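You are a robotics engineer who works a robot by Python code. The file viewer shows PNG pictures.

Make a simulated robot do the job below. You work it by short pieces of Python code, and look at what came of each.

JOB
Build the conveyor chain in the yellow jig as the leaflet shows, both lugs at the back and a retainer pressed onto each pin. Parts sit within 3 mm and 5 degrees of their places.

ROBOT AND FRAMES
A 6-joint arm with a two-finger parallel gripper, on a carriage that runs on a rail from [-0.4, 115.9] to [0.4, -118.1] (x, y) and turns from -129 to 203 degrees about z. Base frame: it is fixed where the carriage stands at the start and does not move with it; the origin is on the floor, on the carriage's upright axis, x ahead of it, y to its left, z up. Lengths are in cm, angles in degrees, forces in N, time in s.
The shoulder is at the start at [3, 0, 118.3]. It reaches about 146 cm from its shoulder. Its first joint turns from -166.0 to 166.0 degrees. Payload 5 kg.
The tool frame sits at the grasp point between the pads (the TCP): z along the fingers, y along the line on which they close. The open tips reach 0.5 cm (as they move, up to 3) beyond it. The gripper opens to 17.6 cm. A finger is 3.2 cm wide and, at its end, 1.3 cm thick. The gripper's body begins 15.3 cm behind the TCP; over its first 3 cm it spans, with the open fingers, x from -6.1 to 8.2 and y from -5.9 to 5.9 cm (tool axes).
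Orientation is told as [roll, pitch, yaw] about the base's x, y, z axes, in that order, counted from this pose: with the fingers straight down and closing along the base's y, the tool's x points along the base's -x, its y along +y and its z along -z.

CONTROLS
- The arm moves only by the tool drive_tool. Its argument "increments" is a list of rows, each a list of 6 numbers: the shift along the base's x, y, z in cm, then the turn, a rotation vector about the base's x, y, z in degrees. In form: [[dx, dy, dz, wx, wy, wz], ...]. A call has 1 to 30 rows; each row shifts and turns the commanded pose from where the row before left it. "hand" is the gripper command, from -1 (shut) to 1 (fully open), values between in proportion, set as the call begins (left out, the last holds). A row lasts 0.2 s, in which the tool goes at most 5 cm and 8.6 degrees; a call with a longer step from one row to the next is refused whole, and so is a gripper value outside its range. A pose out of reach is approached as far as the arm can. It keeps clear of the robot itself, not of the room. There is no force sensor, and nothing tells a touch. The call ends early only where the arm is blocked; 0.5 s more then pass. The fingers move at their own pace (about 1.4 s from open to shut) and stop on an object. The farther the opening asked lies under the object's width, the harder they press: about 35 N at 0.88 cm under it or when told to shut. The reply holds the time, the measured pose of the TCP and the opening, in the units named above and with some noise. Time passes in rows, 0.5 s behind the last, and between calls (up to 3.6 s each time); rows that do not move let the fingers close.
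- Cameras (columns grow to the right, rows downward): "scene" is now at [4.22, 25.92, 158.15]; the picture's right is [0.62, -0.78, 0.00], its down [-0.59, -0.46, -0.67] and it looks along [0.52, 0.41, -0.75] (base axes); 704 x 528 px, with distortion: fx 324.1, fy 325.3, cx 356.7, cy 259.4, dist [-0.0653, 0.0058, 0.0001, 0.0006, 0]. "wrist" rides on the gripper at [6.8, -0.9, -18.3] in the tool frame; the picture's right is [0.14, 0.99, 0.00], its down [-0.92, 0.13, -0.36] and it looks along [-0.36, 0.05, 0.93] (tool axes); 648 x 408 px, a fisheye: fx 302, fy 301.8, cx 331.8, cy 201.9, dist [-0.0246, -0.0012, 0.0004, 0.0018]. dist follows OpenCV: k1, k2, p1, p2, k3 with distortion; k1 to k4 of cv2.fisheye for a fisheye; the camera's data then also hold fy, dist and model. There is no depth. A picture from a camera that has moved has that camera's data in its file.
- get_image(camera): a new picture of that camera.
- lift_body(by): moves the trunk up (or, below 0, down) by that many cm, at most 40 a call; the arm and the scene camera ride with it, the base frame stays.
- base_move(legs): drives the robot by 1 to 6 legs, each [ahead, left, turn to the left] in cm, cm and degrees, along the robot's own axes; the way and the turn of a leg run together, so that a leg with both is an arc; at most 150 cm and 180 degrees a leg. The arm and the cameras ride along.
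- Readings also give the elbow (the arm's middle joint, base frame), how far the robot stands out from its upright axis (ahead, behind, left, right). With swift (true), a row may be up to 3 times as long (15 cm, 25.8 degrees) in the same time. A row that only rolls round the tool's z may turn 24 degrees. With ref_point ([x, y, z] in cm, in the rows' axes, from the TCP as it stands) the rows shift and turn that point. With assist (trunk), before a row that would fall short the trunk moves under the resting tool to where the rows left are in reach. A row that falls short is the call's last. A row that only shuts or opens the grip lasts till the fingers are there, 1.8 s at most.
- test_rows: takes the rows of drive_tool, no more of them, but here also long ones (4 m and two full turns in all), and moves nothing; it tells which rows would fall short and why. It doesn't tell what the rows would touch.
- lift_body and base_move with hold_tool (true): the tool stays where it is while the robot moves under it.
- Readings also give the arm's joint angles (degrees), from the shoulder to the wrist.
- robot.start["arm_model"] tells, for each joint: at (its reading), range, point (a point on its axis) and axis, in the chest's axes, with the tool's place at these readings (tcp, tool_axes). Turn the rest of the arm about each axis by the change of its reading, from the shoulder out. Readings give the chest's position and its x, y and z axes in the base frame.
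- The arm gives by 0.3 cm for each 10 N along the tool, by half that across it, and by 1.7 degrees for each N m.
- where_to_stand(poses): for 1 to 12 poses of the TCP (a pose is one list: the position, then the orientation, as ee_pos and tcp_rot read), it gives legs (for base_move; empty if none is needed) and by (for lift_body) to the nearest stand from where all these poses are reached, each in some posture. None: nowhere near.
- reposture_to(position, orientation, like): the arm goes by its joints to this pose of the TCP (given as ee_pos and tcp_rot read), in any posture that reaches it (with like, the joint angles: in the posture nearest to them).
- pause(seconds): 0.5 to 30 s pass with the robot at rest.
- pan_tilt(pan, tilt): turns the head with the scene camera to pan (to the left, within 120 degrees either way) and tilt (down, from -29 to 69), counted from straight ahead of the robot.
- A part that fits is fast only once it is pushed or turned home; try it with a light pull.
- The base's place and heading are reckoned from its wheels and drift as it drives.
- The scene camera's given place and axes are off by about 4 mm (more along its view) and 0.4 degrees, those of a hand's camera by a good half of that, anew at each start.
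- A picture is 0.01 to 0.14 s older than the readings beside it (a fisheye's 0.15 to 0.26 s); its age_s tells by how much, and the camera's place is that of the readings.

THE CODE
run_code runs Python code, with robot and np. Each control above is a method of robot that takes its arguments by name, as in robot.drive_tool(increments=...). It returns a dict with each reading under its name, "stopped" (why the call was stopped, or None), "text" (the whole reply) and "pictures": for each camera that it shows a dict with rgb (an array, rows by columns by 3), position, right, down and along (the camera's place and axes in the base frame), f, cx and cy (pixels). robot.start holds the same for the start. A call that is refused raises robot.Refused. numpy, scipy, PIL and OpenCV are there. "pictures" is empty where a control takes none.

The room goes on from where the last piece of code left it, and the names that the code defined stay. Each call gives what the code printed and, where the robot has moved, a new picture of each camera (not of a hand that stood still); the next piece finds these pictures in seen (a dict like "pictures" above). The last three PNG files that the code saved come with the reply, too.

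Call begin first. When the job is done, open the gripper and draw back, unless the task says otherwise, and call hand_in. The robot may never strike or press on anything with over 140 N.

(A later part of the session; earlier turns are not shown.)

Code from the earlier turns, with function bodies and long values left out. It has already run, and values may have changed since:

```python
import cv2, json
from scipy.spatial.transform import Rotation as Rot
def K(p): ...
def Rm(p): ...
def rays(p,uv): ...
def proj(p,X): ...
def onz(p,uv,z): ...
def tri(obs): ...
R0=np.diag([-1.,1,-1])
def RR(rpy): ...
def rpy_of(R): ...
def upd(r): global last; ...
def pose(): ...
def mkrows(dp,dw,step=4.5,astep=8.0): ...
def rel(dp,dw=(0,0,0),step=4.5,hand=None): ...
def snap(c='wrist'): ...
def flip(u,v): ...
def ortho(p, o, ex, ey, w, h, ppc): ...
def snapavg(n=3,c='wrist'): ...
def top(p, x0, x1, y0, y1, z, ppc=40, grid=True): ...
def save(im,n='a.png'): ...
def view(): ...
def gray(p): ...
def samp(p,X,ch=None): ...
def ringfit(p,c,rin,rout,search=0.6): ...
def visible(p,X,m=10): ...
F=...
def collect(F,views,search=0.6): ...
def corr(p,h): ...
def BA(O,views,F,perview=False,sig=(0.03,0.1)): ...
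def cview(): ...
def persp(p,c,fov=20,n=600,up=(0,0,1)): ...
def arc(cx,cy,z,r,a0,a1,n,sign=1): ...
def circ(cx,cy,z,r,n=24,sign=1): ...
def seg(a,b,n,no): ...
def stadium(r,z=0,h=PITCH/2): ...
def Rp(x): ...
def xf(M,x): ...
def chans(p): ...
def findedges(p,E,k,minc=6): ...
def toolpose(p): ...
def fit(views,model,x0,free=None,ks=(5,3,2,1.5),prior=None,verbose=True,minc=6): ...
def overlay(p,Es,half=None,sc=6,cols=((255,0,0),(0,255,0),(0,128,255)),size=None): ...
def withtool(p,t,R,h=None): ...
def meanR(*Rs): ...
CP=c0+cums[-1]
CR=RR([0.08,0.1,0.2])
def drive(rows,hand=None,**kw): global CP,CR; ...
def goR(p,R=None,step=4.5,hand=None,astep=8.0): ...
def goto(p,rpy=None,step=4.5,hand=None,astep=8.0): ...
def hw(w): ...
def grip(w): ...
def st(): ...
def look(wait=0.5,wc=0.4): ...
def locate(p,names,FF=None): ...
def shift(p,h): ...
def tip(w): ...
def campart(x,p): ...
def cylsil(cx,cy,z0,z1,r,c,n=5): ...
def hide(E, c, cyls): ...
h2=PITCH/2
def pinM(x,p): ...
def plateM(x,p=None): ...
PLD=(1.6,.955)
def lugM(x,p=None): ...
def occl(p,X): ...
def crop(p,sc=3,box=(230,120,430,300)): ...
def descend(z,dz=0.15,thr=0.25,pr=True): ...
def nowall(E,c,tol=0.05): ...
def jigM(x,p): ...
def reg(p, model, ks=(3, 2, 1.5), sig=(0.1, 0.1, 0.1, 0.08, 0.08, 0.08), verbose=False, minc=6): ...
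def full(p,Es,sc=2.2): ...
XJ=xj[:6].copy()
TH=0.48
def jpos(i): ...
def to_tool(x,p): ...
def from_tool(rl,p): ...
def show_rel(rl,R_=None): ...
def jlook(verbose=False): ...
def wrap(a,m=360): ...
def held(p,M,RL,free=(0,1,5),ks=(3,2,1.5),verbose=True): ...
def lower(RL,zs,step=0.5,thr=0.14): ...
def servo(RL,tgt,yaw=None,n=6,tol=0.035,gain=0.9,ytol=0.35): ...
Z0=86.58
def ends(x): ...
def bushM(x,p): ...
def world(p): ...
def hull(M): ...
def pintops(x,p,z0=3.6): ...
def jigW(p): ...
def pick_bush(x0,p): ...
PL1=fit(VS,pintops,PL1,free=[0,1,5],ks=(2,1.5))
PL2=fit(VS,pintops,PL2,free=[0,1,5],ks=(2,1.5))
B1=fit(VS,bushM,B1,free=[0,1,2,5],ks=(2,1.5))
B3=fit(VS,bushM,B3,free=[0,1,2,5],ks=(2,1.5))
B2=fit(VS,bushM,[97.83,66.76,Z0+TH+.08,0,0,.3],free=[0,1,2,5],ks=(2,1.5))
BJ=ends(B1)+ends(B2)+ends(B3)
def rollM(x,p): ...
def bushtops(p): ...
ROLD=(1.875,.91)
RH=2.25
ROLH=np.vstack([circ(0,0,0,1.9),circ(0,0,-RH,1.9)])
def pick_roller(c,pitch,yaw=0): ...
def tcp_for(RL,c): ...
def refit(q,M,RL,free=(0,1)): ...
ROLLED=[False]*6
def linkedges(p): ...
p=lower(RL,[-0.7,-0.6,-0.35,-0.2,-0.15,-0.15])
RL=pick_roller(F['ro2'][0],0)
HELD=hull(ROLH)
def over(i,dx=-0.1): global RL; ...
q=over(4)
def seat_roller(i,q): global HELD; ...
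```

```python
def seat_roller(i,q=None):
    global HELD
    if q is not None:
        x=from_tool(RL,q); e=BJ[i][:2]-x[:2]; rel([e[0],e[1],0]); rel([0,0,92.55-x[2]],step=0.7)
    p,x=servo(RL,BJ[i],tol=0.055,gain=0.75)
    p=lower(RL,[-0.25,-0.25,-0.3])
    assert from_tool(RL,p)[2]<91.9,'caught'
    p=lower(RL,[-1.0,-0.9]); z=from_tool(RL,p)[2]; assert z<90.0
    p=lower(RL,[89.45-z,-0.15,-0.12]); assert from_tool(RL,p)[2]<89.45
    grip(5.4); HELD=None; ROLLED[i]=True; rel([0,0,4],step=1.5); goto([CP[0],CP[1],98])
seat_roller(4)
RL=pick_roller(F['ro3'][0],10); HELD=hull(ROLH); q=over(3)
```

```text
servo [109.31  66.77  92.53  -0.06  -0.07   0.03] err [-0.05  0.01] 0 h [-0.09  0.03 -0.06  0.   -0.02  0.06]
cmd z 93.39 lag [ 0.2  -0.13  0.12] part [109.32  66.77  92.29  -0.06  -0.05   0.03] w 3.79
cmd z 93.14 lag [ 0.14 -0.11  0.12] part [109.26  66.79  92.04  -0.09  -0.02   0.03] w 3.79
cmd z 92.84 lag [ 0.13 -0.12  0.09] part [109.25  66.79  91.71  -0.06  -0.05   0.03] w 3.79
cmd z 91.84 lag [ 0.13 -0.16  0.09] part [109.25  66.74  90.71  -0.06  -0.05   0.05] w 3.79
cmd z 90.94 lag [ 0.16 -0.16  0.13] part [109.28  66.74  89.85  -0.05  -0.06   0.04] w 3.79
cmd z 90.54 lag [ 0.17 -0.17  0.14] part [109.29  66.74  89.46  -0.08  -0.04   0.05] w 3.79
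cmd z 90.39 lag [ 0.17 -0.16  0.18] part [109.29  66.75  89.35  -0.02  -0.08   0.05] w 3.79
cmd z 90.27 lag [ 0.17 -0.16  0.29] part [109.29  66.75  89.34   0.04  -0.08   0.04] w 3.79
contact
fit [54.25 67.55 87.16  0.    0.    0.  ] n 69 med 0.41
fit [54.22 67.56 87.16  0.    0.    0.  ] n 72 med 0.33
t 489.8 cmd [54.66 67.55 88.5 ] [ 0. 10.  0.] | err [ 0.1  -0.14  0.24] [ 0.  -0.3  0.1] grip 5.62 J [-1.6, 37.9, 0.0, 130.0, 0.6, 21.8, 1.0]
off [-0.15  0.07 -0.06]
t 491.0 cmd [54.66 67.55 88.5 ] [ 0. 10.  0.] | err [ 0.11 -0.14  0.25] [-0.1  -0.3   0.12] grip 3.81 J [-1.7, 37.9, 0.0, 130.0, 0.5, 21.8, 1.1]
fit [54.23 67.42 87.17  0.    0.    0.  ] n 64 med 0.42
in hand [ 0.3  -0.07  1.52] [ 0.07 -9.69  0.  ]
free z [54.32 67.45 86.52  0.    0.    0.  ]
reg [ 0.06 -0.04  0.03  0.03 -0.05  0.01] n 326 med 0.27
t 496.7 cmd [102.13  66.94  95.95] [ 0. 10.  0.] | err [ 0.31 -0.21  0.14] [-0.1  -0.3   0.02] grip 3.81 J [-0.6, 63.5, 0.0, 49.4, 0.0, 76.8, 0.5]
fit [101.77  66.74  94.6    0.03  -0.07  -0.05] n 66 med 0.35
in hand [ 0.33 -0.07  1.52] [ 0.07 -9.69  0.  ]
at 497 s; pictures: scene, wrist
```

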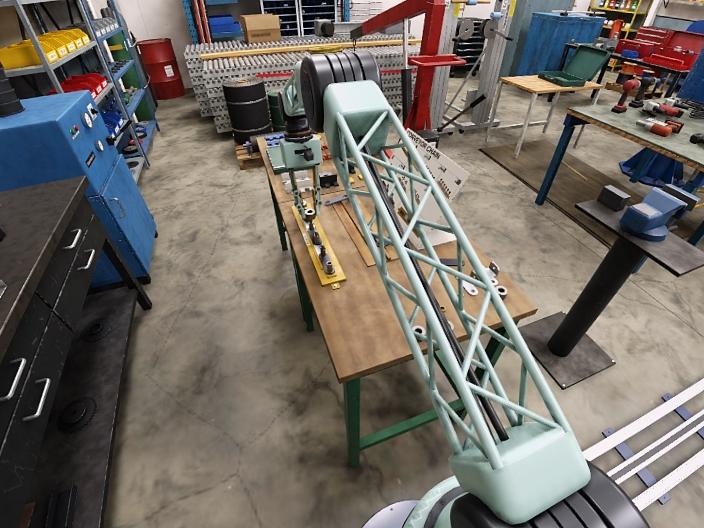

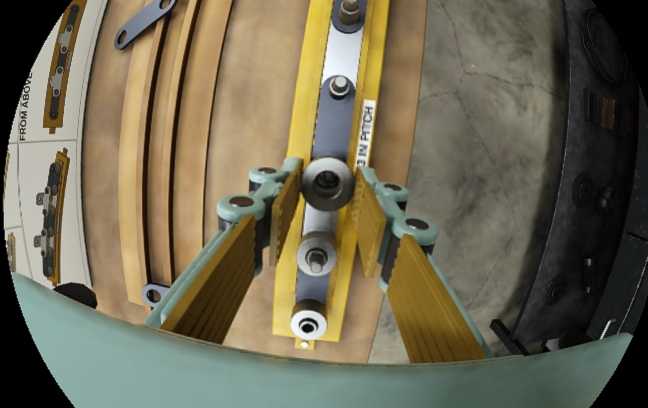

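```python
x=from_tool(RL,q)
save(np.hstack([cv2.resize(q['rgb'][145:225,286:366],None,fx=9,fy=9,interpolation=cv2.INTER_CUBIC),overlay(q,rollM(x,q),half=40,size=720)]))
print(fit([q],rollM,list(x)+list(ROLD),free=[0,1,6,7],ks=(2,1.5)))
```

```text
fit [101.77  66.71  94.6    0.03  -0.07  -0.05   1.85   0.94] n 70 med 0.31
[101.77  66.71  94.6    0.03  -0.07  -0.05   1.85   0.94]
at 497 s; pictures: a.png
```

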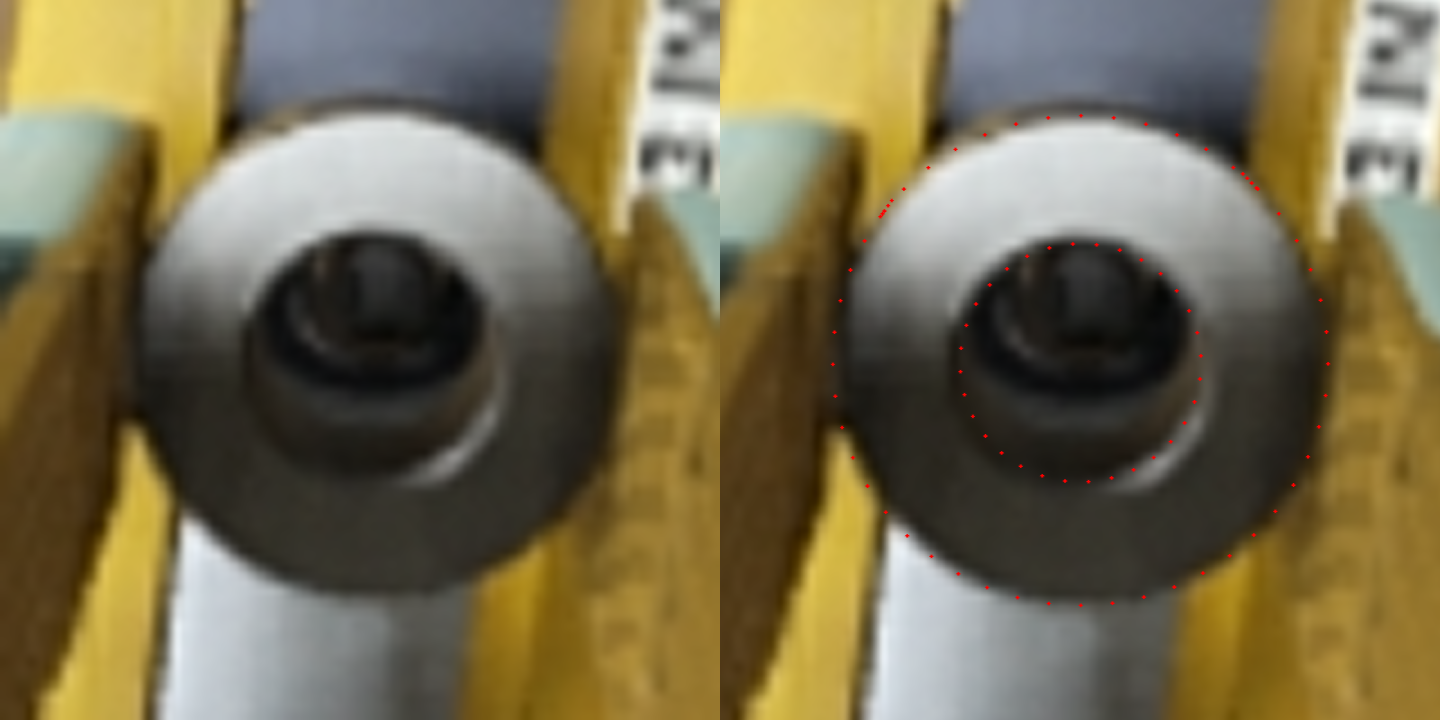

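```python
ROLD=(1.86,.93)
seat_roller(3,q)
RL=pick_roller(F['ro6'][0],10); HELD=hull(ROLH); q=over(2); seat_roller(2,q)
```

```text
servo [101.75  66.81  92.64   0.04  -0.03  -0.05] err [-0.08  0.02] 0 h [-0.04  0.03 -0.    0.02 -0.03 -0.03]
servo [101.68  66.84  92.68   0.05  -0.04  -0.07] err [-0.01 -0.01] 0 h [-0.02  0.01 -0.04  0.01 -0.04 -0.05]
cmd z 93.66 lag [ 0.28 -0.13  0.2 ] part [101.68  66.84  92.41   0.02  -0.05  -0.05] w 3.81
cmd z 93.41 lag [ 0.29 -0.13  0.22] part [101.69  66.84  92.18   0.07  -0.06  -0.06] w 3.81
cmd z 93.11 lag [ 0.28 -0.18  0.19] part [101.68  66.8   91.85   0.03   0.01  -0.05] w 3.81
cmd z 92.11 lag [ 0.28 -0.17  0.2 ] part [101.68  66.8   90.86   0.03  -0.02  -0.04] w 3.81
cmd z 91.21 lag [ 0.19 -0.15  0.05] part [101.59  66.83  89.81   0.09  -0.    -0.05] w 3.81
cmd z 90.85 lag [ 0.22 -0.15  0.13] part [101.62  66.82  89.53   0.08   0.02  -0.06] w 3.81
cmd z 90.7 lag [ 0.2  -0.15  0.05] part [101.6   66.83  89.3    0.08  -0.    -0.04] w 3.81
cmd z 90.58 lag [ 0.2  -0.14  0.17] part [101.6   66.83  89.3   -0.    -0.01  -0.06] w 3.81
fit [48.21 51.45 87.16  0.    0.    0.  ] n 74 med 0.39
fit [48.24 51.5  87.16  0.    0.    0.  ] n 73 med 0.45
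t 517.4 cmd [48.62 51.45 88.5 ] [ 0. 10.  0.] | err [ 0.34 -0.2   0.18] [-0.2  -0.2   0.03] grip 5.64 J [15.6, 36.8, 0.0, 134.8, -9.2, 18.1, -6.7]
off [-0.32  0.29 -0.13]
t 518.6 cmd [48.62 51.45 88.5 ] [ 0. 10.  0.] | err [ 0.34 -0.19  0.19] [-0.2  -0.2   0.03] grip 3.75 J [15.6, 36.8, 0.0, 134.8, -9.2, 18.1, -6.7]
fit [48.31 51.23 87.22  0.    0.    0.  ] n 61 med 0.44
in hand [0.4  0.02 1.56] [ 0.19 -9.82  0.08]
free z [48.39 51.16 86.55  0.    0.    0.  ]
reg [ 0.01 -0.02  0.   -0.03 -0.03 -0.01] n 311 med 0.24
t 525.3 cmd [94.62 66.8  95.98] [ 0. 10.  0.] | err [ 0.26 -0.2   0.06] [-0.2  -0.2   0.03] grip 3.75 J [-0.5, 55.5, 0.0, 68.0, -0.1, 66.3, 0.5]
fit [94.21 66.48 94.62  0.01 -0.    0.05] n 65 med 0.51
in hand [ 0.4  -0.06  1.56] [ 0.19 -9.82  0.08]
servo [94.06 66.83 92.56  0.02 -0.04  0.08] err [-0.01 -0.06] 0 h [ 0.13 -0.08  0.02 -0.01 -0.06  0.05]
servo [94.08 66.83 92.66  0.01 -0.02  0.08] err [-0.02 -0.06] 0 h [ 0.04  0.02 -0.03 -0.02 -0.04  0.05]
servo [94.08 66.83 92.6   0.01 -0.02  0.08] err [-0.02 -0.06] 0 h [ 0.04  0.03 -0.05 -0.02 -0.03  0.06]
servo [94.02 66.72 92.6   0.01 -0.07  0.07] err [0.04 0.05] 0 h [-0.02  0.04 -0.02 -0.03 -0.04  0.04]
cmd z 93.66 lag [ 0.28 -0.08  0.12] part [94.06 66.83 92.31  0.   -0.04  0.08] w 3.75
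cmd z 93.41 lag [ 0.26 -0.17  0.13] part [94.03 66.73 92.07 -0.01 -0.07  0.09] w 3.75
cmd z 93.11 lag [ 0.26 -0.17  0.1 ] part [94.04 66.73 91.73 -0.03 -0.07  0.09] w 3.75
cmd z 92.11 lag [ 0.25 -0.17  0.18] part [94.03 66.73 90.81 -0.   -0.06  0.08] w 3.75
cmd z 91.21 lag [ 0.25 -0.17  0.18] part [94.03 66.73 89.91 -0.02 -0.02  0.1 ] w 3.75
cmd z 90.74 lag [ 0.23 -0.16  0.11] part [94.01 66.74 89.38  0.02 -0.    0.07] w 3.75
cmd z 90.59 lag [ 0.23 -0.15  0.22] part [94.   66.75 89.35  0.01  0.    0.08] w 3.75
cmd z 90.47 lag [ 0.23 -0.15  0.35] part [94.   66.75 89.36  0.02  0.    0.07] w 3.75
contact
at 543 s; pictures: scene, wrist
```

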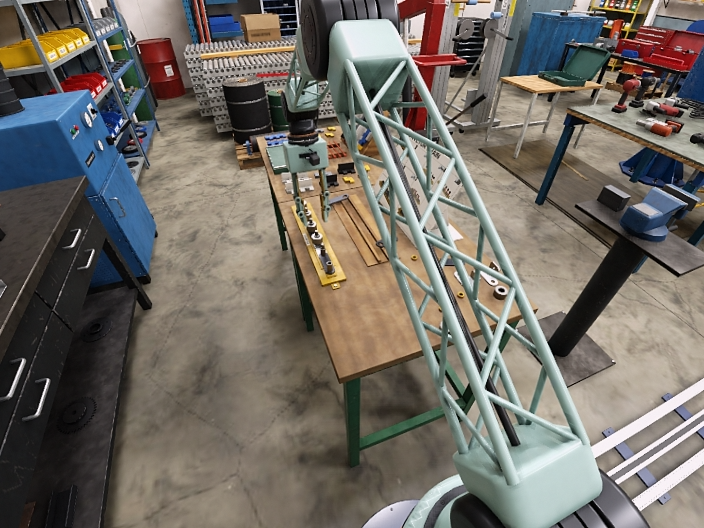

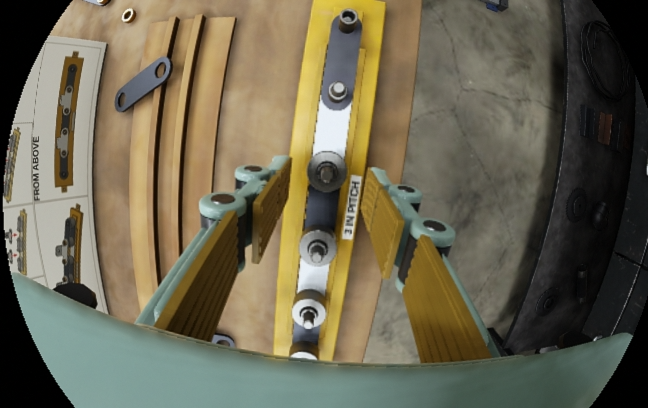

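```python
CP=CP+np.array([0.18,-0.16,0.0])
RL=pick_roller(F['ro5'][0],10); HELD=hull(ROLH); q=over(1,0); seat_roller(1,q)
goto([66,45,98])
RL=pick_roller(F['ro1'][0],10); HELD=hull(ROLH); goto([66,48,98]); q=over(0,0); seat_roller(0,q)
```

```text
fit [47.07 43.55 87.16  0.    0.    0.  ] n 79 med 0.43
fit [46.98 43.52 87.16  0.    0.    0.  ] n 78 med 0.35
t 548.6 cmd [47.48 43.55 88.5 ] [ 0. 10.  0.] | err [-0.1   0.02  0.13] [-0.2  -0.2  -0.17] grip 5.6 J [23.7, 37.1, 0.0, 133.2, -12.7, 19.1, -11.3]
off [-0.06 -0.06 -0.03]
t 550.1 cmd [47.48 43.55 88.5 ] [ 0. 10.  0.] | err [-0.09  0.02  0.13] [-0.2  -0.2  -0.17] grip 3.8 J [23.7, 37.1, 0.0, 133.3, -12.7, 19.0, -11.3]
fit [46.99 43.51 87.14  0.    0.    0.  ] n 66 med 0.55
in hand [ 0.22 -0.07  1.49] [ 0.16 -9.82  0.18]
free z [46.97 43.52 87.24  0.    0.    0.  ]
reg [-0.04  0.07  0.02  0.02 -0.02  0.02] n 302 med 0.21
t 556.1 cmd [86.9  66.87 95.94] [ 0. 10.  0.] | err [-0.21  0.12  0.18] [-0.2  -0.2  -0.07] grip 3.8 J [-0.9, 48.9, 0.0, 83.6, -0.1, 57.3, 0.9]
fit [86.29 66.94 94.62  0.01  0.01  0.12] n 67 med 0.48
in hand [ 0.2  -0.08  1.49] [ 0.16 -9.82  0.18]
servo [86.46 66.7  92.51  0.02 -0.03  0.1 ] err [-0.03  0.05] 0 h [-0.04  0.05 -0.01  0.   -0.01 -0.02]
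cmd z 93.62 lag [-0.12  0.1   0.17] part [86.47 66.7  92.35  0.03 -0.01  0.1 ] w 3.8
cmd z 93.37 lag [-0.12  0.1   0.11] part [86.47 66.7  92.05  0.04  0.2   0.07] w 3.8
cmd z 93.07 lag [-0.11  0.09  0.17] part [86.47 66.69 91.8   0.05  0.19  0.07] w 3.8
cmd z 92.07 lag [-0.13  0.06  0.15] part [86.46 66.66 90.78  0.    0.13  0.07] w 3.8
cmd z 91.17 lag [-0.14  0.07  0.11] part [86.45 66.67 89.84  0.02  0.11  0.06] w 3.8
cmd z 90.78 lag [-0.13  0.13  0.11] part [86.46 66.72 89.45 -0.04  0.11  0.09] w 3.8
cmd z 90.63 lag [-0.12  0.12  0.24] part [86.46 66.72 89.43 -0.04  0.11  0.09] w 3.8
cmd z 90.51 lag [-0.12  0.12  0.36] part [86.47 66.72 89.43  0.01  0.14  0.09] w 3.8
contact
fit [52.52 21.2  87.16  0.    0.    0.  ] n 77 med 0.34
fit [52.61 21.18 87.16  0.    0.    0.  ] n 70 med 0.43
t 575.9 cmd [52.93 21.2  88.5 ] [ 0. 10.  0.] | err [ 0.08 -0.02  0.15] [-0.1  -0.1  -0.08] grip 5.53 J [38.5, 43.2, 0.0, 112.0, -11.5, 33.0, -28.5]
off [ 0.05 -0.04 -0.05]
t 577.7 cmd [52.93 21.2  88.5 ] [ 0. 10.  0.] | err [ 0.08 -0.02  0.15] [-0.1  -0.1  -0.08] grip 3.79 J [38.5, 43.2, 0.0, 112.1, -11.5, 33.0, -28.4]
fit [52.61 21.16 87.16  0.    0.    0.  ] n 68 med 0.47
in hand [ 0.11 -0.06  1.48] [ 0.07 -9.9   0.02]
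free z [52.66 21.17 86.48  0.    0.    0.  ]
reg [ 0.05  0.1   0.    0.02  0.01 -0.02] n 190 med 0.34
t 584.6 cmd [79.17 66.87 95.95] [ 0. 10.  0.] | err [-0.11  0.02  0.2 ] [ 0.  -0.1  0.1] grip 3.79 J [-0.8, 43.8, 0.0, 95.8, 0.1, 50.3, 0.6]
fit [78.79 66.9  94.61  0.08 -0.    0.06] n 77 med 0.49
in hand [ 0.15 -0.05  1.49] [ 0.07 -9.9   0.02]
servo [78.8  66.9  92.6   0.06  0.03  0.03] err [ 0.01 -0.14] 0 h [0.03 0.14 0.02 0.03 0.01 0.  ]
servo [78.82 66.69 92.51  0.06  0.01  0.04] err [-0.01  0.07] 0 h [ 0.02  0.08  0.01  0.   -0.    0.  ]
servo [78.84 66.77 92.56  0.05  0.09  0.01] err [-0.04 -0.01] 0 h [ 0.09  0.14 -0.02  0.01 -0.    0.01]
cmd z 93.64 lag [0.05 0.16 0.12] part [78.84 66.79 92.32 -0.    0.02  0.02] w 3.79
cmd z 93.39 lag [0.06 0.15 0.11] part [78.84 66.78 92.06 -0.    0.09  0.03] w 3.79
cmd z 93.09 lag [0.04 0.15 0.13] part [78.83 66.77 91.78  0.02  0.02  0.03] w 3.79
cmd z 92.09 lag [0.04 0.15 0.09] part [78.82 66.78 90.74 -0.    0.07  0.04] w 3.79
cmd z 91.19 lag [0.02 0.14 0.09] part [78.81 66.77 89.83 -0.01  0.08  0.02] w 3.79
cmd z 90.81 lag [0.02 0.15 0.11] part [78.8  66.77 89.47 -0.01  0.08 -0.02] w 3.79
cmd z 90.66 lag [0.03 0.15 0.12] part [78.81 66.77 89.33 -0.02  0.07  0.01] w 3.79
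cmd z 90.54 lag [0.02 0.14 0.22] part [78.81 66.77 89.31 -0.06  0.08 -0.01] w 3.79
at 600 s; pictures: scene, wrist
```

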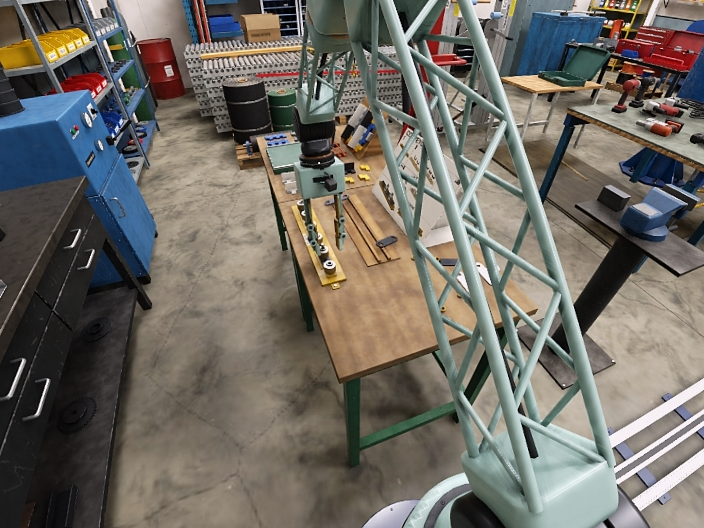

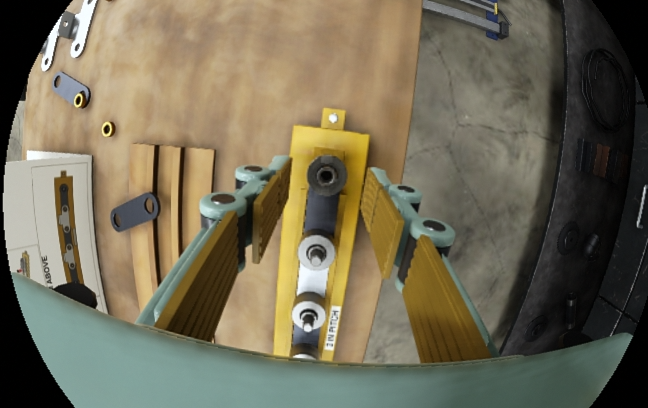

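```python
CP=CP+np.array([0.0,0.1,0.0])
WORLD=[jigW]
VS=[]
goto([86,65.5,97],[0,0,0],hand=1); VS.append(jlook())
goto([100,65.5,97]); VS.append(jlook())
goto([110,65.5,97]); VS.append(jlook())
goto([106,66.7,97],[0,0,-90]); VS.append(jlook())
goto([98,68,97],[0,-25,-90]); VS.append(jlook())
goto([90,66.7,97],[0,0,-90]); VS.append(jlook())
def ringsM(x,p):
    E=np.vstack([circ(s_*h2,0,2.78,.85,28) for s_ in (1,-1)])
    return xf(E,x)
PL1=fit(VS,pintops,PL1,free=[0,1,5],ks=(2,1.5)); PL2=fit(VS,pintops,PL2,free=[0,1,5],ks=(2,1.5))
RO=[fit(VS,rollM,[b[0],b[1],89.31,0,0,0],free=[0,1,2],ks=(2,1.5)) for b in BJ]
save(full(VS[4],[jigW(VS[4])],2.4))
IV2=[];IV3=[]
goto([86,47,97],[0,0,-90]); IV2.append(look())
goto([86,48,97],[0,0,-20]); IV2.append(look())
goto([86,46,97],[0,-20,-120]); IV2.append(look())
goto([108,55,98],[0,0,-90]); IV3.append(look())
goto([116,53,97],[0,-12,0]); IV3.append(look())
goto([116,56,97],[10,-12,-60]); IV3.append(look()); st()
save(np.vstack([np.hstack([persp(p,(86.4,43,86),16,500) for p in IV2]),np.hstack([persp(p,(119,52,86.5),16,500) for p in IV3])]),'b.png')
```

```text
fit [90.24 66.74 86.58  0.    0.    0.29] n 208 med 0.32
fit [105.46  66.8   86.58   0.     0.    -0.12] n 237 med 0.32
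fit [78.82 66.75 89.47  0.    0.    0.  ] n 327 med 0.32
fit [86.49 66.72 89.42  0.    0.    0.  ] n 390 med 0.36
fit [93.94 66.76 89.43  0.    0.    0.  ] n 413 med 0.35
fit [101.59  66.84  89.39   0.     0.     0.  ] n 473 med 0.38
fit [109.21  66.79  89.48   0.     0.     0.  ] n 457 med 0.34
fit [116.75  66.84  89.52   0.     0.     0.  ] n 431 med 0.26
t 628.1 cmd [116.  56.  97.] [ 10. -12. -60.] | err [ 0.19 -0.1   0.27] [-0.18  0.12 -0.04] grip 17.6 J [3.6, 63.3, 0.0, 49.1, -5.6, 52.8, 58.1]
at 628 s; pictures: scene, wrist, a.png, b.png
```

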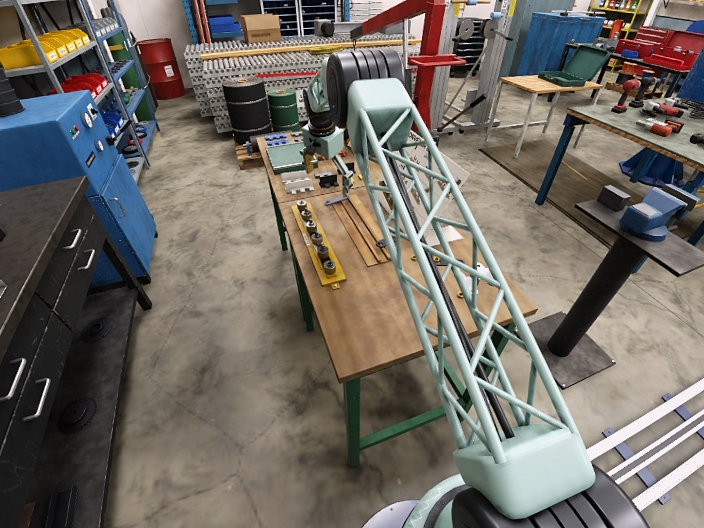

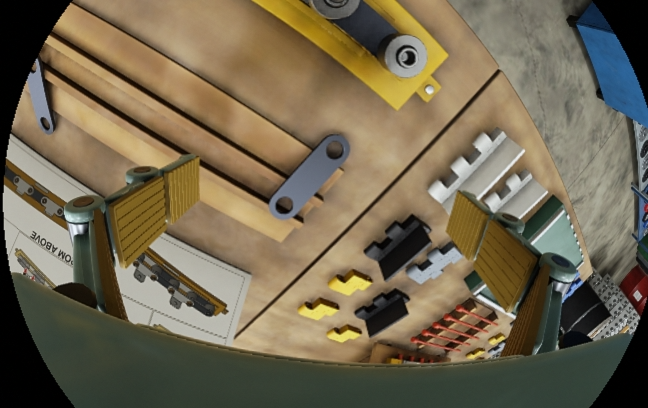

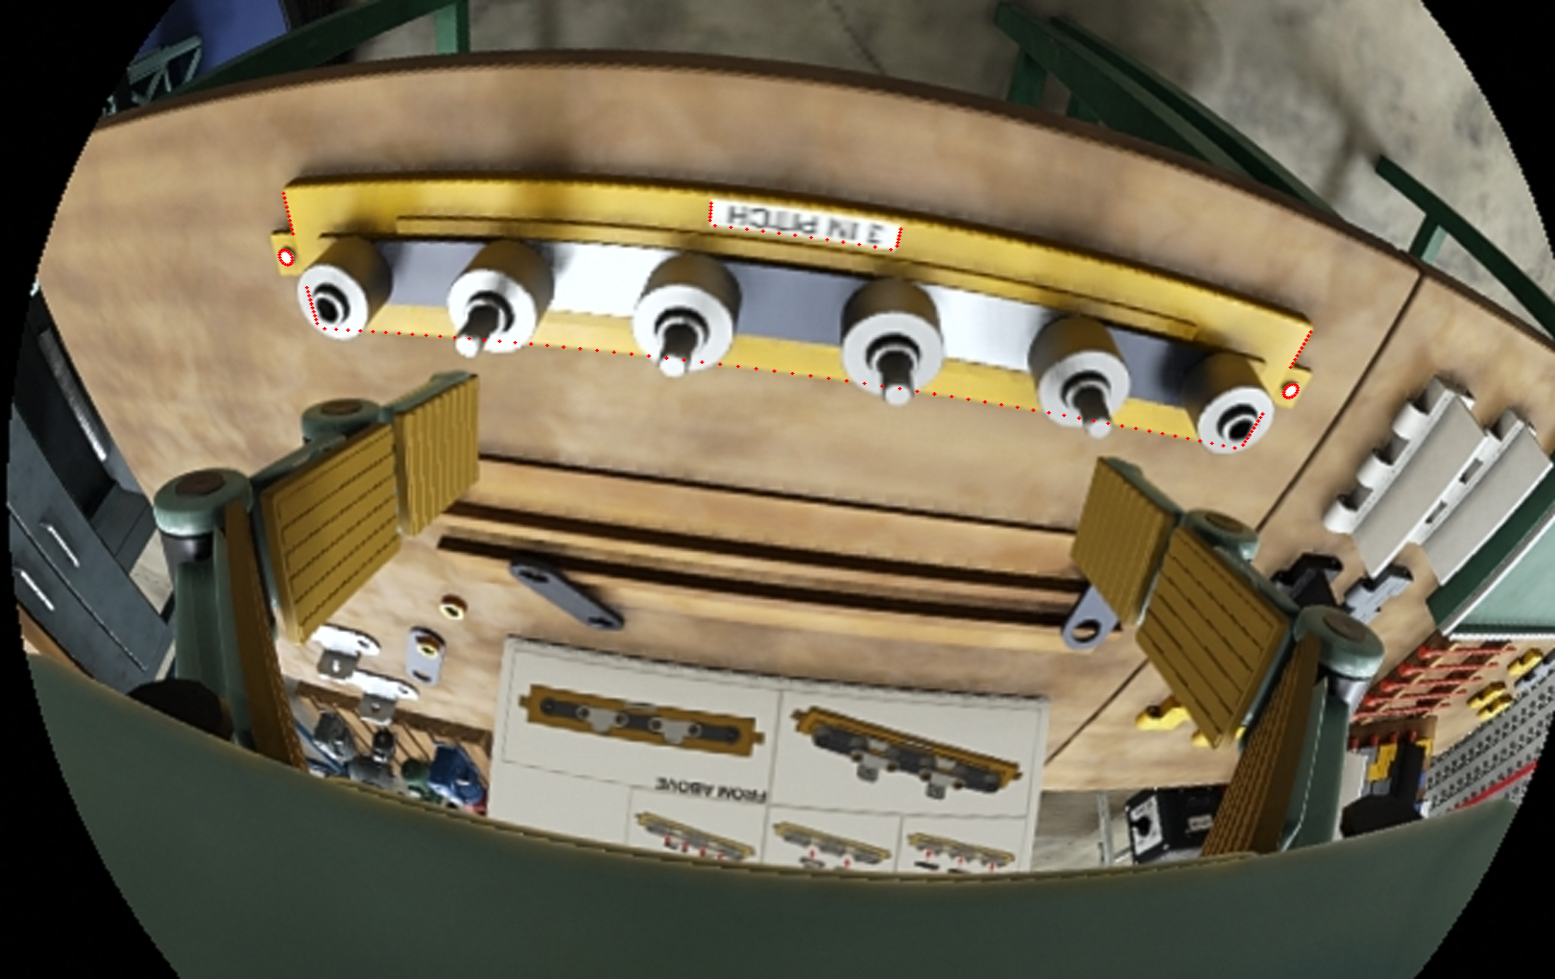

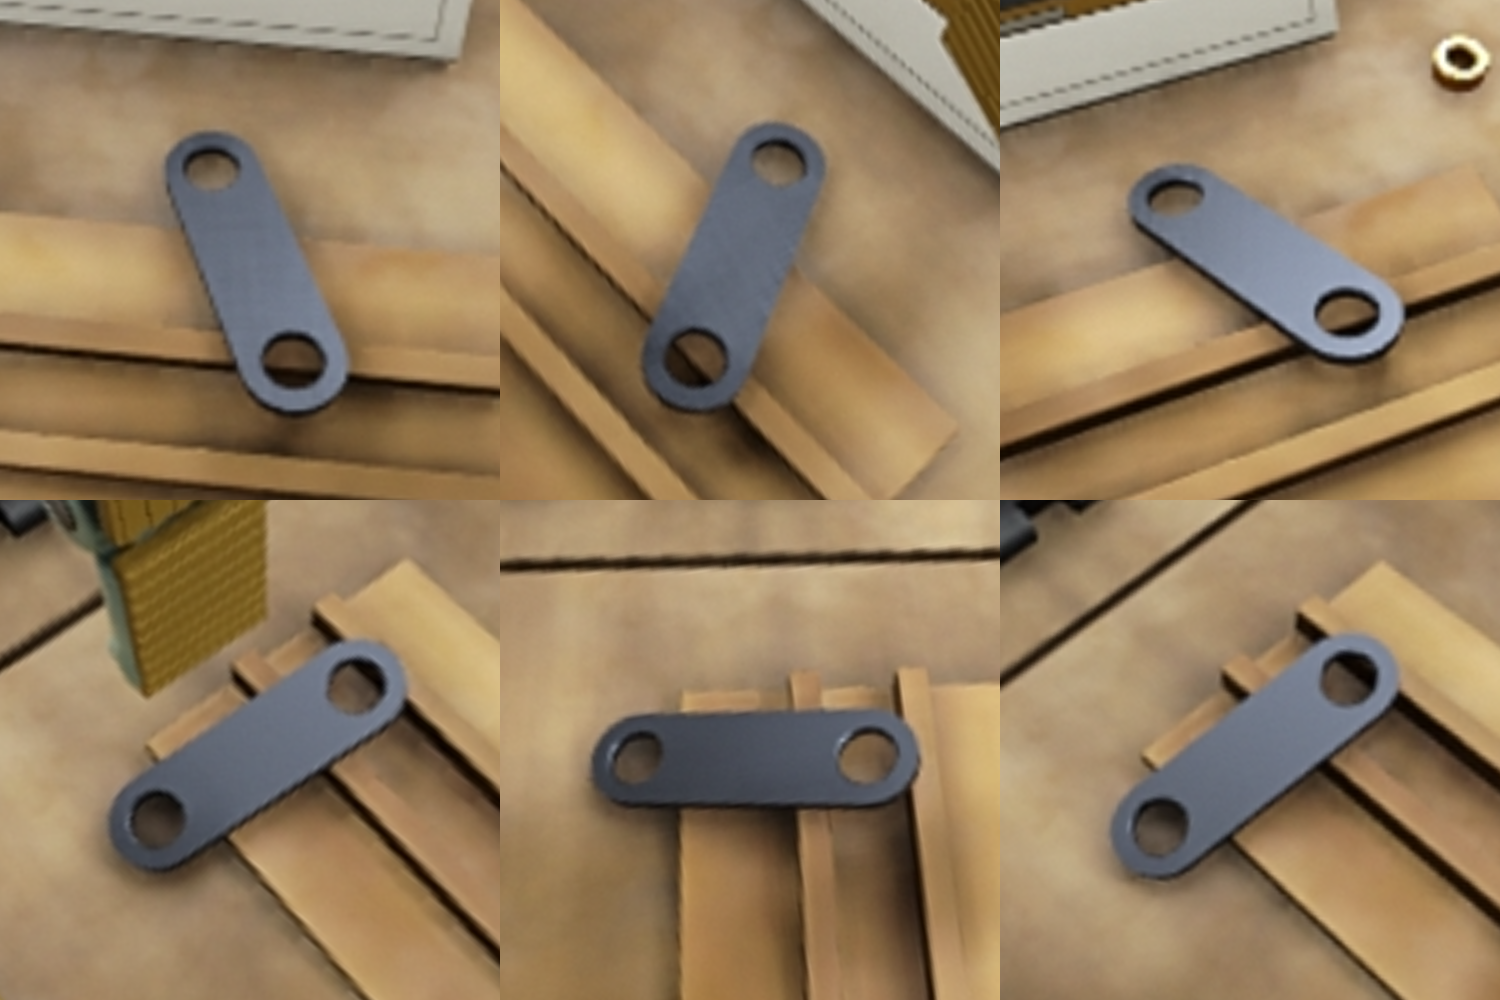

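```python
def pp(p,c,fov,n,uv,up=(0,0,1)):
    d=np.array(c,float)-p['position']; d/=np.linalg.norm(d); rt=np.cross(d,up); rt/=np.linalg.norm(rt); dn=np.cross(d,rt)
    return proj(p,np.array(c)+rt*(uv[0]/n-.5)*fov+dn*(uv[1]/n-.5)*fov)[0]
def T3(Vs,c,uvs): return tri([(p,pp(p,c,16,500,uv)) for p,uv in zip(Vs,uvs)])[0]
def plateM(x,p):
    r,rh=x[6:8] if len(x)>6 else PLD
    c=campart(x,p)
    return xf(nowall(np.vstack([stadium(r),circ(h2,0,0,rh,28,-1),circ(-h2,0,0,rh,28,-1)]),c,0.1),x)
def plateA(x,p):
    r,rh=x[6:8] if len(x)>6 else PLD
    return xf(np.vstack([stadium(r),circ(h2,0,0,rh,28,-1),circ(-h2,0,0,rh,28,-1)]),x)
def from_holes(a,b):
    d=b-a; yaw=np.degrees(np.arctan2(d[1],d[0])); pit=-np.degrees(np.arcsin(d[2]/np.linalg.norm(d))); print('len',np.linalg.norm(d))
    return np.r_[(a+b)/2,0,pit,yaw]
c2=(86.4,43,86);c3=(119,52,86.5)
a=T3(IV2,c2,[(294,361),(196,357),(346,311)]); b=T3(IV2,c2,[(211,168),(279,162),(174,196)]); xi2=from_holes(a,b)
a=T3(IV3,c3,[(156,316),(135,256),(162,326)]); b=T3(IV3,c3,[(356,186),(368,256),(350,178)]); xi3=from_holes(a,b)
print(xi2,xi3)
xi2=fit(IV2,plateA,list(xi2)+[1.6,.955],ks=(3,2,1.5)); xi3=fit(IV3,plateA,list(xi3)+[1.6,.955],ks=(3,2,1.5))
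print(Rp(xi2)[:,2],Rp(xi3)[:,2])
print('rail end top',T3(IV3,c3,[(248,160),(805,174-0)[0:1]+(174,) if 0 else (305,174),(236,167)]),T3(IV3,c3,[(325,101),(412,170),(307,107)]),'base corner',T3(IV3,c3,[(146,248),(182,192),(142,253)]))
save(np.vstack([np.hstack([overlay(p,plateA(x,p),size=500) for p in Vs]) for Vs,x in ((IV2,xi2),(IV3,xi3))]))
```

```text
len 7.603306758509653
len 7.519389929618424
[ 86.39  43.45  86.68   0.    13.22 -64.33] [118.6   52.07  87.02   0.   -12.94 -98.15]
fit [ 86.36  43.45  86.64   5.5   13.28 -64.39   1.59   0.93] n 396 med 0.21
fit [118.74  52.02  86.66   2.39 -15.65 -98.96   1.6    0.94] n 391 med 0.25
[ 0.01 -0.25  0.97] [0.   0.27 0.96]
rail end top [121.56  50.1   86.75] [121.73  46.51  86.61] base corner [121.74  54.26  85.5 ]
at 628 s; pictures: a.png
```

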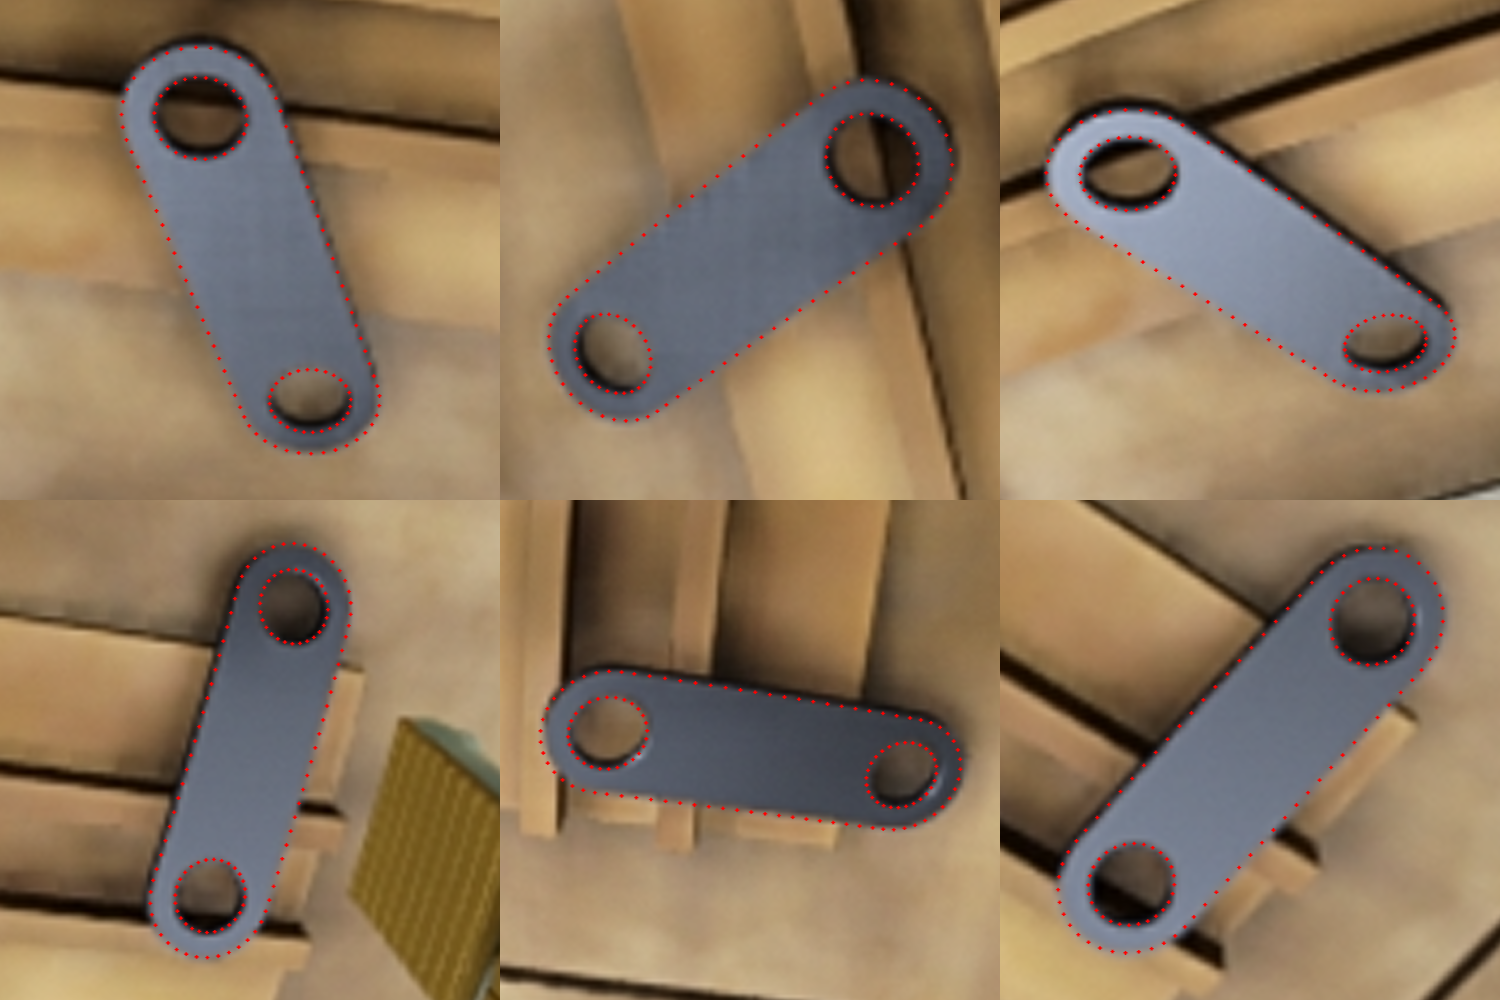

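```python
PLD=(1.59,.94)
xi2=xi2[:6]; xi3=xi3[:6]
def tcp_plate(x,dx=0,under=0.0,w=3.2): return x[:3]+Rp(x)@[dx,0,tip(w)-TH-under]
goto([105,56,99],[0,0,-60],hand=hw(8))
R2=Rp(xi2); g=tcp_plate(xi2,0.5); goR(g+R2@[0,0,8],R2@R0); goR(g+R2@[0,0,3.5],step=1.5); pa=look(); st()
xn=fit(IV2+[pa],plateA,xi2,ks=(2,1.5)); xs=fit([pa],plateM,xn,free=[0,1,5],ks=(2,1.5)); fit([pa],plateM,xn,free=[0,1,2,5],ks=(2,1.5))
save(overlay(pa,plateM(xs,pa),size=700))
```

```text
t 632.4 cmd [86.65 41.53 92.32] [  5.5   13.28 -64.39] | err [ 0.06 -0.01  0.29] [-0.43  0.02  0.03] grip 7.98 J [20.9, 51.7, 0.0, 82.9, 16.1, 52.3, 33.4]
fit [ 86.35  43.44  86.61   5.3   13.34 -64.36] n 528 med 0.23
fit [ 86.32  43.46  86.61   5.3   13.34 -64.34] n 112 med 0.18
fit [ 86.33  43.47  86.53   5.3   13.34 -64.35] n 112 med 0.16
at 632 s; pictures: scene, wrist, a.png
```

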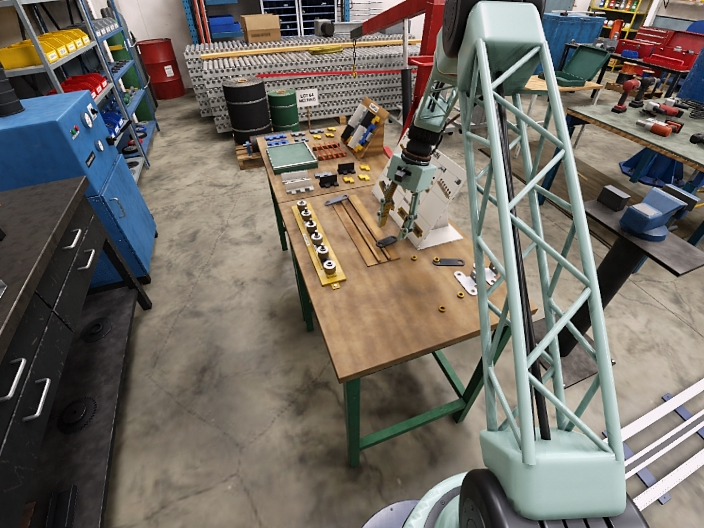

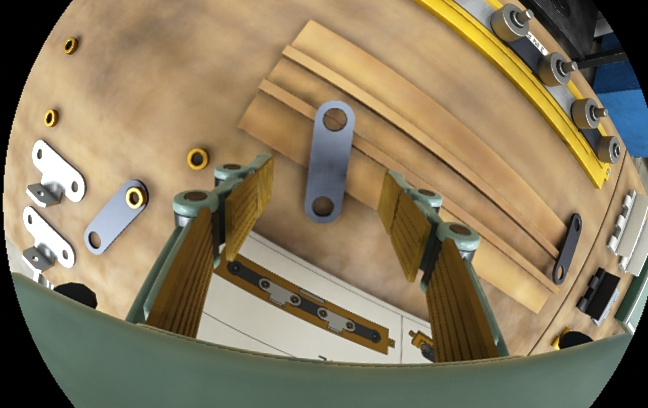

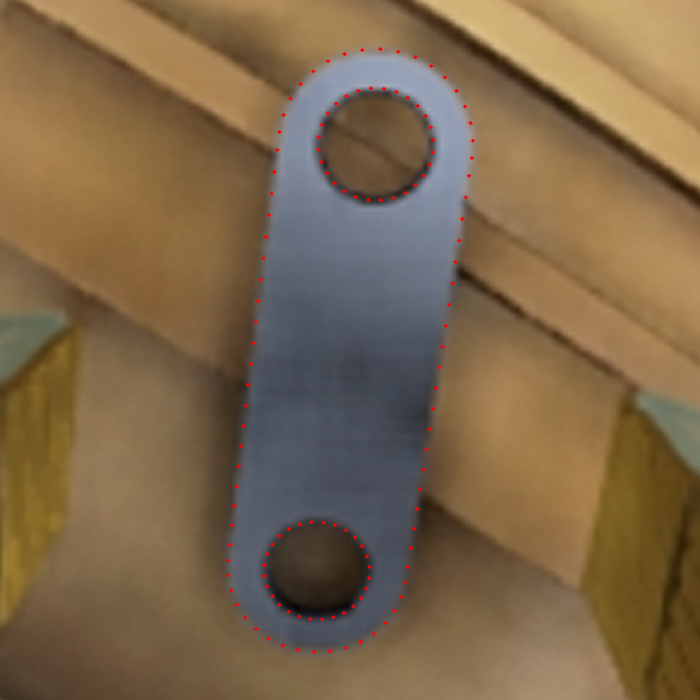

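```python
xs[3:5]=xn[3:5]
R2=Rp(xs); g=tcp_plate(xs,0.5,0.12); grip(4.2)
goR(g+R2@[0,0,0.5],R2@R0,step=1); p0=look(wc=0); st()
x=fit([p0],plateM,xs,free=[0,1,2,5],ks=(2,1.5)); rl=to_tool(x,p0); show_rel(rl)
want=np.array([0.5,0,tip(3.2)-TH-0.12]); d=CR@(rl[0]-want); print(d); assert np.abs(d).max()<1.0
rel(d,step=0.5); p0=look(wc=0); st(); x=fit([p0],plateM,x,free=[0,1,2,5],ks=(2,1.5)); show_rel(to_tool(x,p0))
grip(0); p1=look(wc=0); st(); x=fit([p1],plateM,x,free=[0,1,2,5],ks=(2,1.5)); RL=to_tool(x,p1); show_rel(RL)
rel([0,0,2.5],step=0.8); p2=look(); x=held(p2,plateM,RL,free=(0,1,2,3,4,5),ks=(2,1.5)); show_rel(to_tool(x,p2))
save(np.hstack([crop(p,3,(245,90,415,260)) for p in (p0,p1,p2)]))
```

```text
t 634.8 cmd [86.58 42.32 89.27] [  5.3   13.34 -64.34] | err [ 0.03 -0.06  0.2 ] [-0.4  -0.19 -0.06] grip 4.16 J [20.4, 53.3, 0.0, 83.9, 16.7, 49.7, 32.8]
fit [ 86.39  43.39  86.7    5.3   13.34 -64.44] n 109 med 0.19
in hand [ 0.48 -0.01  3.03] [0.   0.43 0.04]
[-0.02  0.15 -0.65]
t 636.1 cmd [86.56 42.46 88.61] [  5.3   13.34 -64.34] | err [ 0.08 -0.03  0.3 ] [-0.44 -0.1  -0.04] grip 4.16 J [20.4, 53.7, 0.0, 83.9, 16.9, 49.3, 32.7]
fit [ 86.41  43.47  86.67   5.3   13.34 -64.27] n 109 med 0.17
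in hand [ 0.55 -0.01  2.4 ] [0.04 0.47 0.11]
t 637.3 cmd [86.56 42.46 88.61] [  5.3   13.34 -64.34] | err [ 0.07 -0.03  0.3 ] [-0.53 -0.15 -0.04] grip 3.2 J [20.4, 53.7, 0.0, 84.0, 16.8, 49.3, 32.8]
fit [ 86.37  43.45  86.67   5.3   13.34 -64.42] n 84 med 0.15
in hand [ 0.55 -0.06  2.4 ] [ 0.08  0.52 -0.04]
fit [ 86.26  43.46  89.09   3.77  13.45 -64.44] n 84 med 0.23
in hand [ 0.57 -0.05  2.38] [-1.17  0.35  0.03]
at 639 s; pictures: scene, wrist, a.png
```

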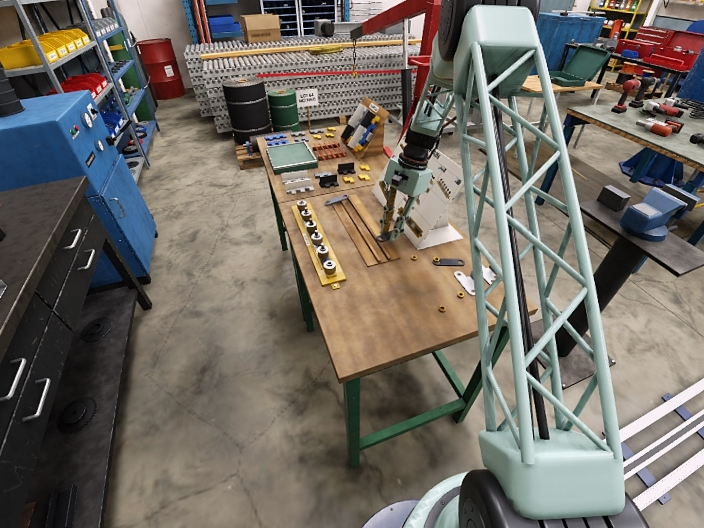

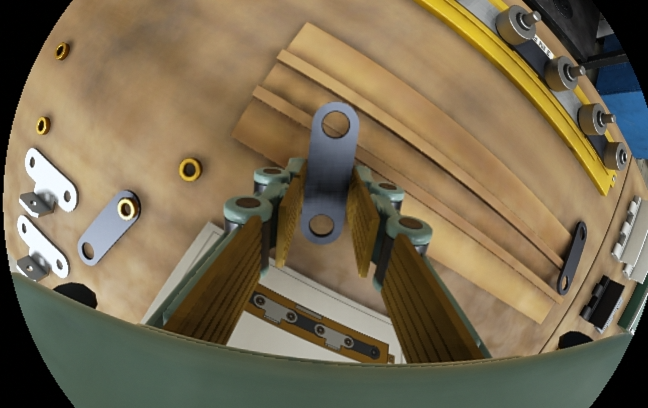

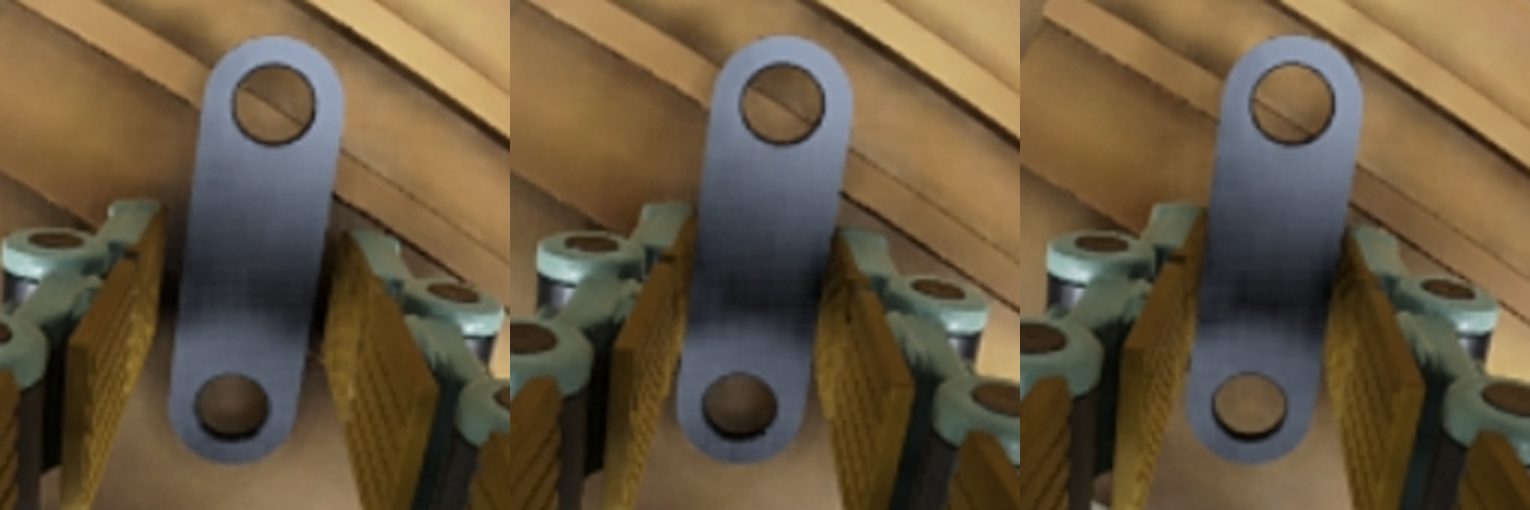

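```python
def ringsM(x,p):
    c=campart(x,p); out=[]
    for s_ in (1,-1):
        E=circ(s_*h2,0,2.78,.85,32); w=xf(E,x)[:,0].mean()
        if 80<w<115: E=hide(E,c,[(s_*h2,0,2.8,4.55,.52)])
        else: E=np.vstack([E,circ(s_*h2,0,2.78,.6,24,-1)])
        out.append(E)
    return xf(np.vstack(out),x)
def jigW(p):
    E=jigM(XJ,p)
    for i in (0,5): E[np.hypot(*(E[:,:2]-jpos(i)[:2]).T)<0.8,6]=np.nan
    return hide(E,p['position'],[(b[0],b[1],87.1,89.4,1.95) for b in BJ]+[(b[0],b[1],89.4,91.7,1.0) for b in BJ[1:5]])
def rolltops(p):
    return hide(np.vstack([nowall(circ(r_[0],r_[1],89.42,1.87,36),p['position'],0.15) for r_ in RO]),p['position'],[(b[0],b[1],89.9,91.7,.52) for b in BJ[1:5]])
WORLD=[jigW]; VS=[reg(p,world,ks=(2,1.5)) for p in VS]
B1,B2,B3=[fit(VS,ringsM,B,free=[0,1,2,5],ks=(1.5,1.2)) for B in (B1,B2,B3)]
RO=[fit(VS,rollM,[r_[0],r_[1],89.42,0,0,0],free=[0,1],ks=(2,1.5),verbose=False) for r_ in RO]
BJ=ends(B1)+ends(B2)+ends(B3); print(np.array(BJ))
WORLD=[jigW,lambda p:pintops(PL1,p),lambda p:pintops(PL2,p),rolltops]
PLH=np.vstack([stadium(1.6,0),stadium(1.6,-TH)]); HELD=hull(PLH)
RL=(to_tool(x,p2)[0],RL[1])
def level(RL,yaw): return Rot.from_euler('z',yaw,degrees=True).as_matrix()@RL[1].T
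goto([86.5,46,98]); goR([92,60,98],level(RL,B2[5]))
g=tcp_for(RL,[B2[0],B2[1],91.66+TH+0.7]); goto([g[0],g[1],98]); goto(g,step=1.2); q=jlook(True); st()
RL=refit(q,plateM,RL,(0,1,2,5)); print(from_tool(RL,q))
save(full(q,[world(q),plateM(from_tool(RL,q),q)],2.4))
```

```text
fit [82.64 66.74 87.1   0.    0.    0.37] n 299 med 0.24
fit [97.8  66.79 87.06  0.    0.    0.43] n 236 med 0.3
fit [113.02  66.76  87.11   0.     0.     0.04] n 338 med 0.28
[[ 78.83  66.71  87.1 ]
 [ 86.45  66.76  87.1 ]
 [ 93.99  66.76  87.06]
 [101.61  66.82  87.06]
 [109.21  66.76  87.11]
 [116.83  66.76  87.11]]
reg [ 0.02  0.    0.1   0.02 -0.04  0.06] n 214 med 0.25
t 644.9 cmd [98.36 66.85 95.23] [-0.08 -0.52  0.48] | err [-0.01 -0.09  0.21] [-0.12 -0.28 -0.08] grip 3.2 J [-0.7, 53.3, 0.0, 73.4, -0.3, 52.5, 0.4]
fit [97.88 66.74 92.98 -0.13 -0.27  0.3 ] n 81 med 0.25
in hand [ 0.53 -0.06  2.45] [ 0.08  0.52 -0.12]
[97.88 66.74 92.98 -0.13 -0.26  0.3 ]
at 645 s; pictures: scene, wrist, a.png
```

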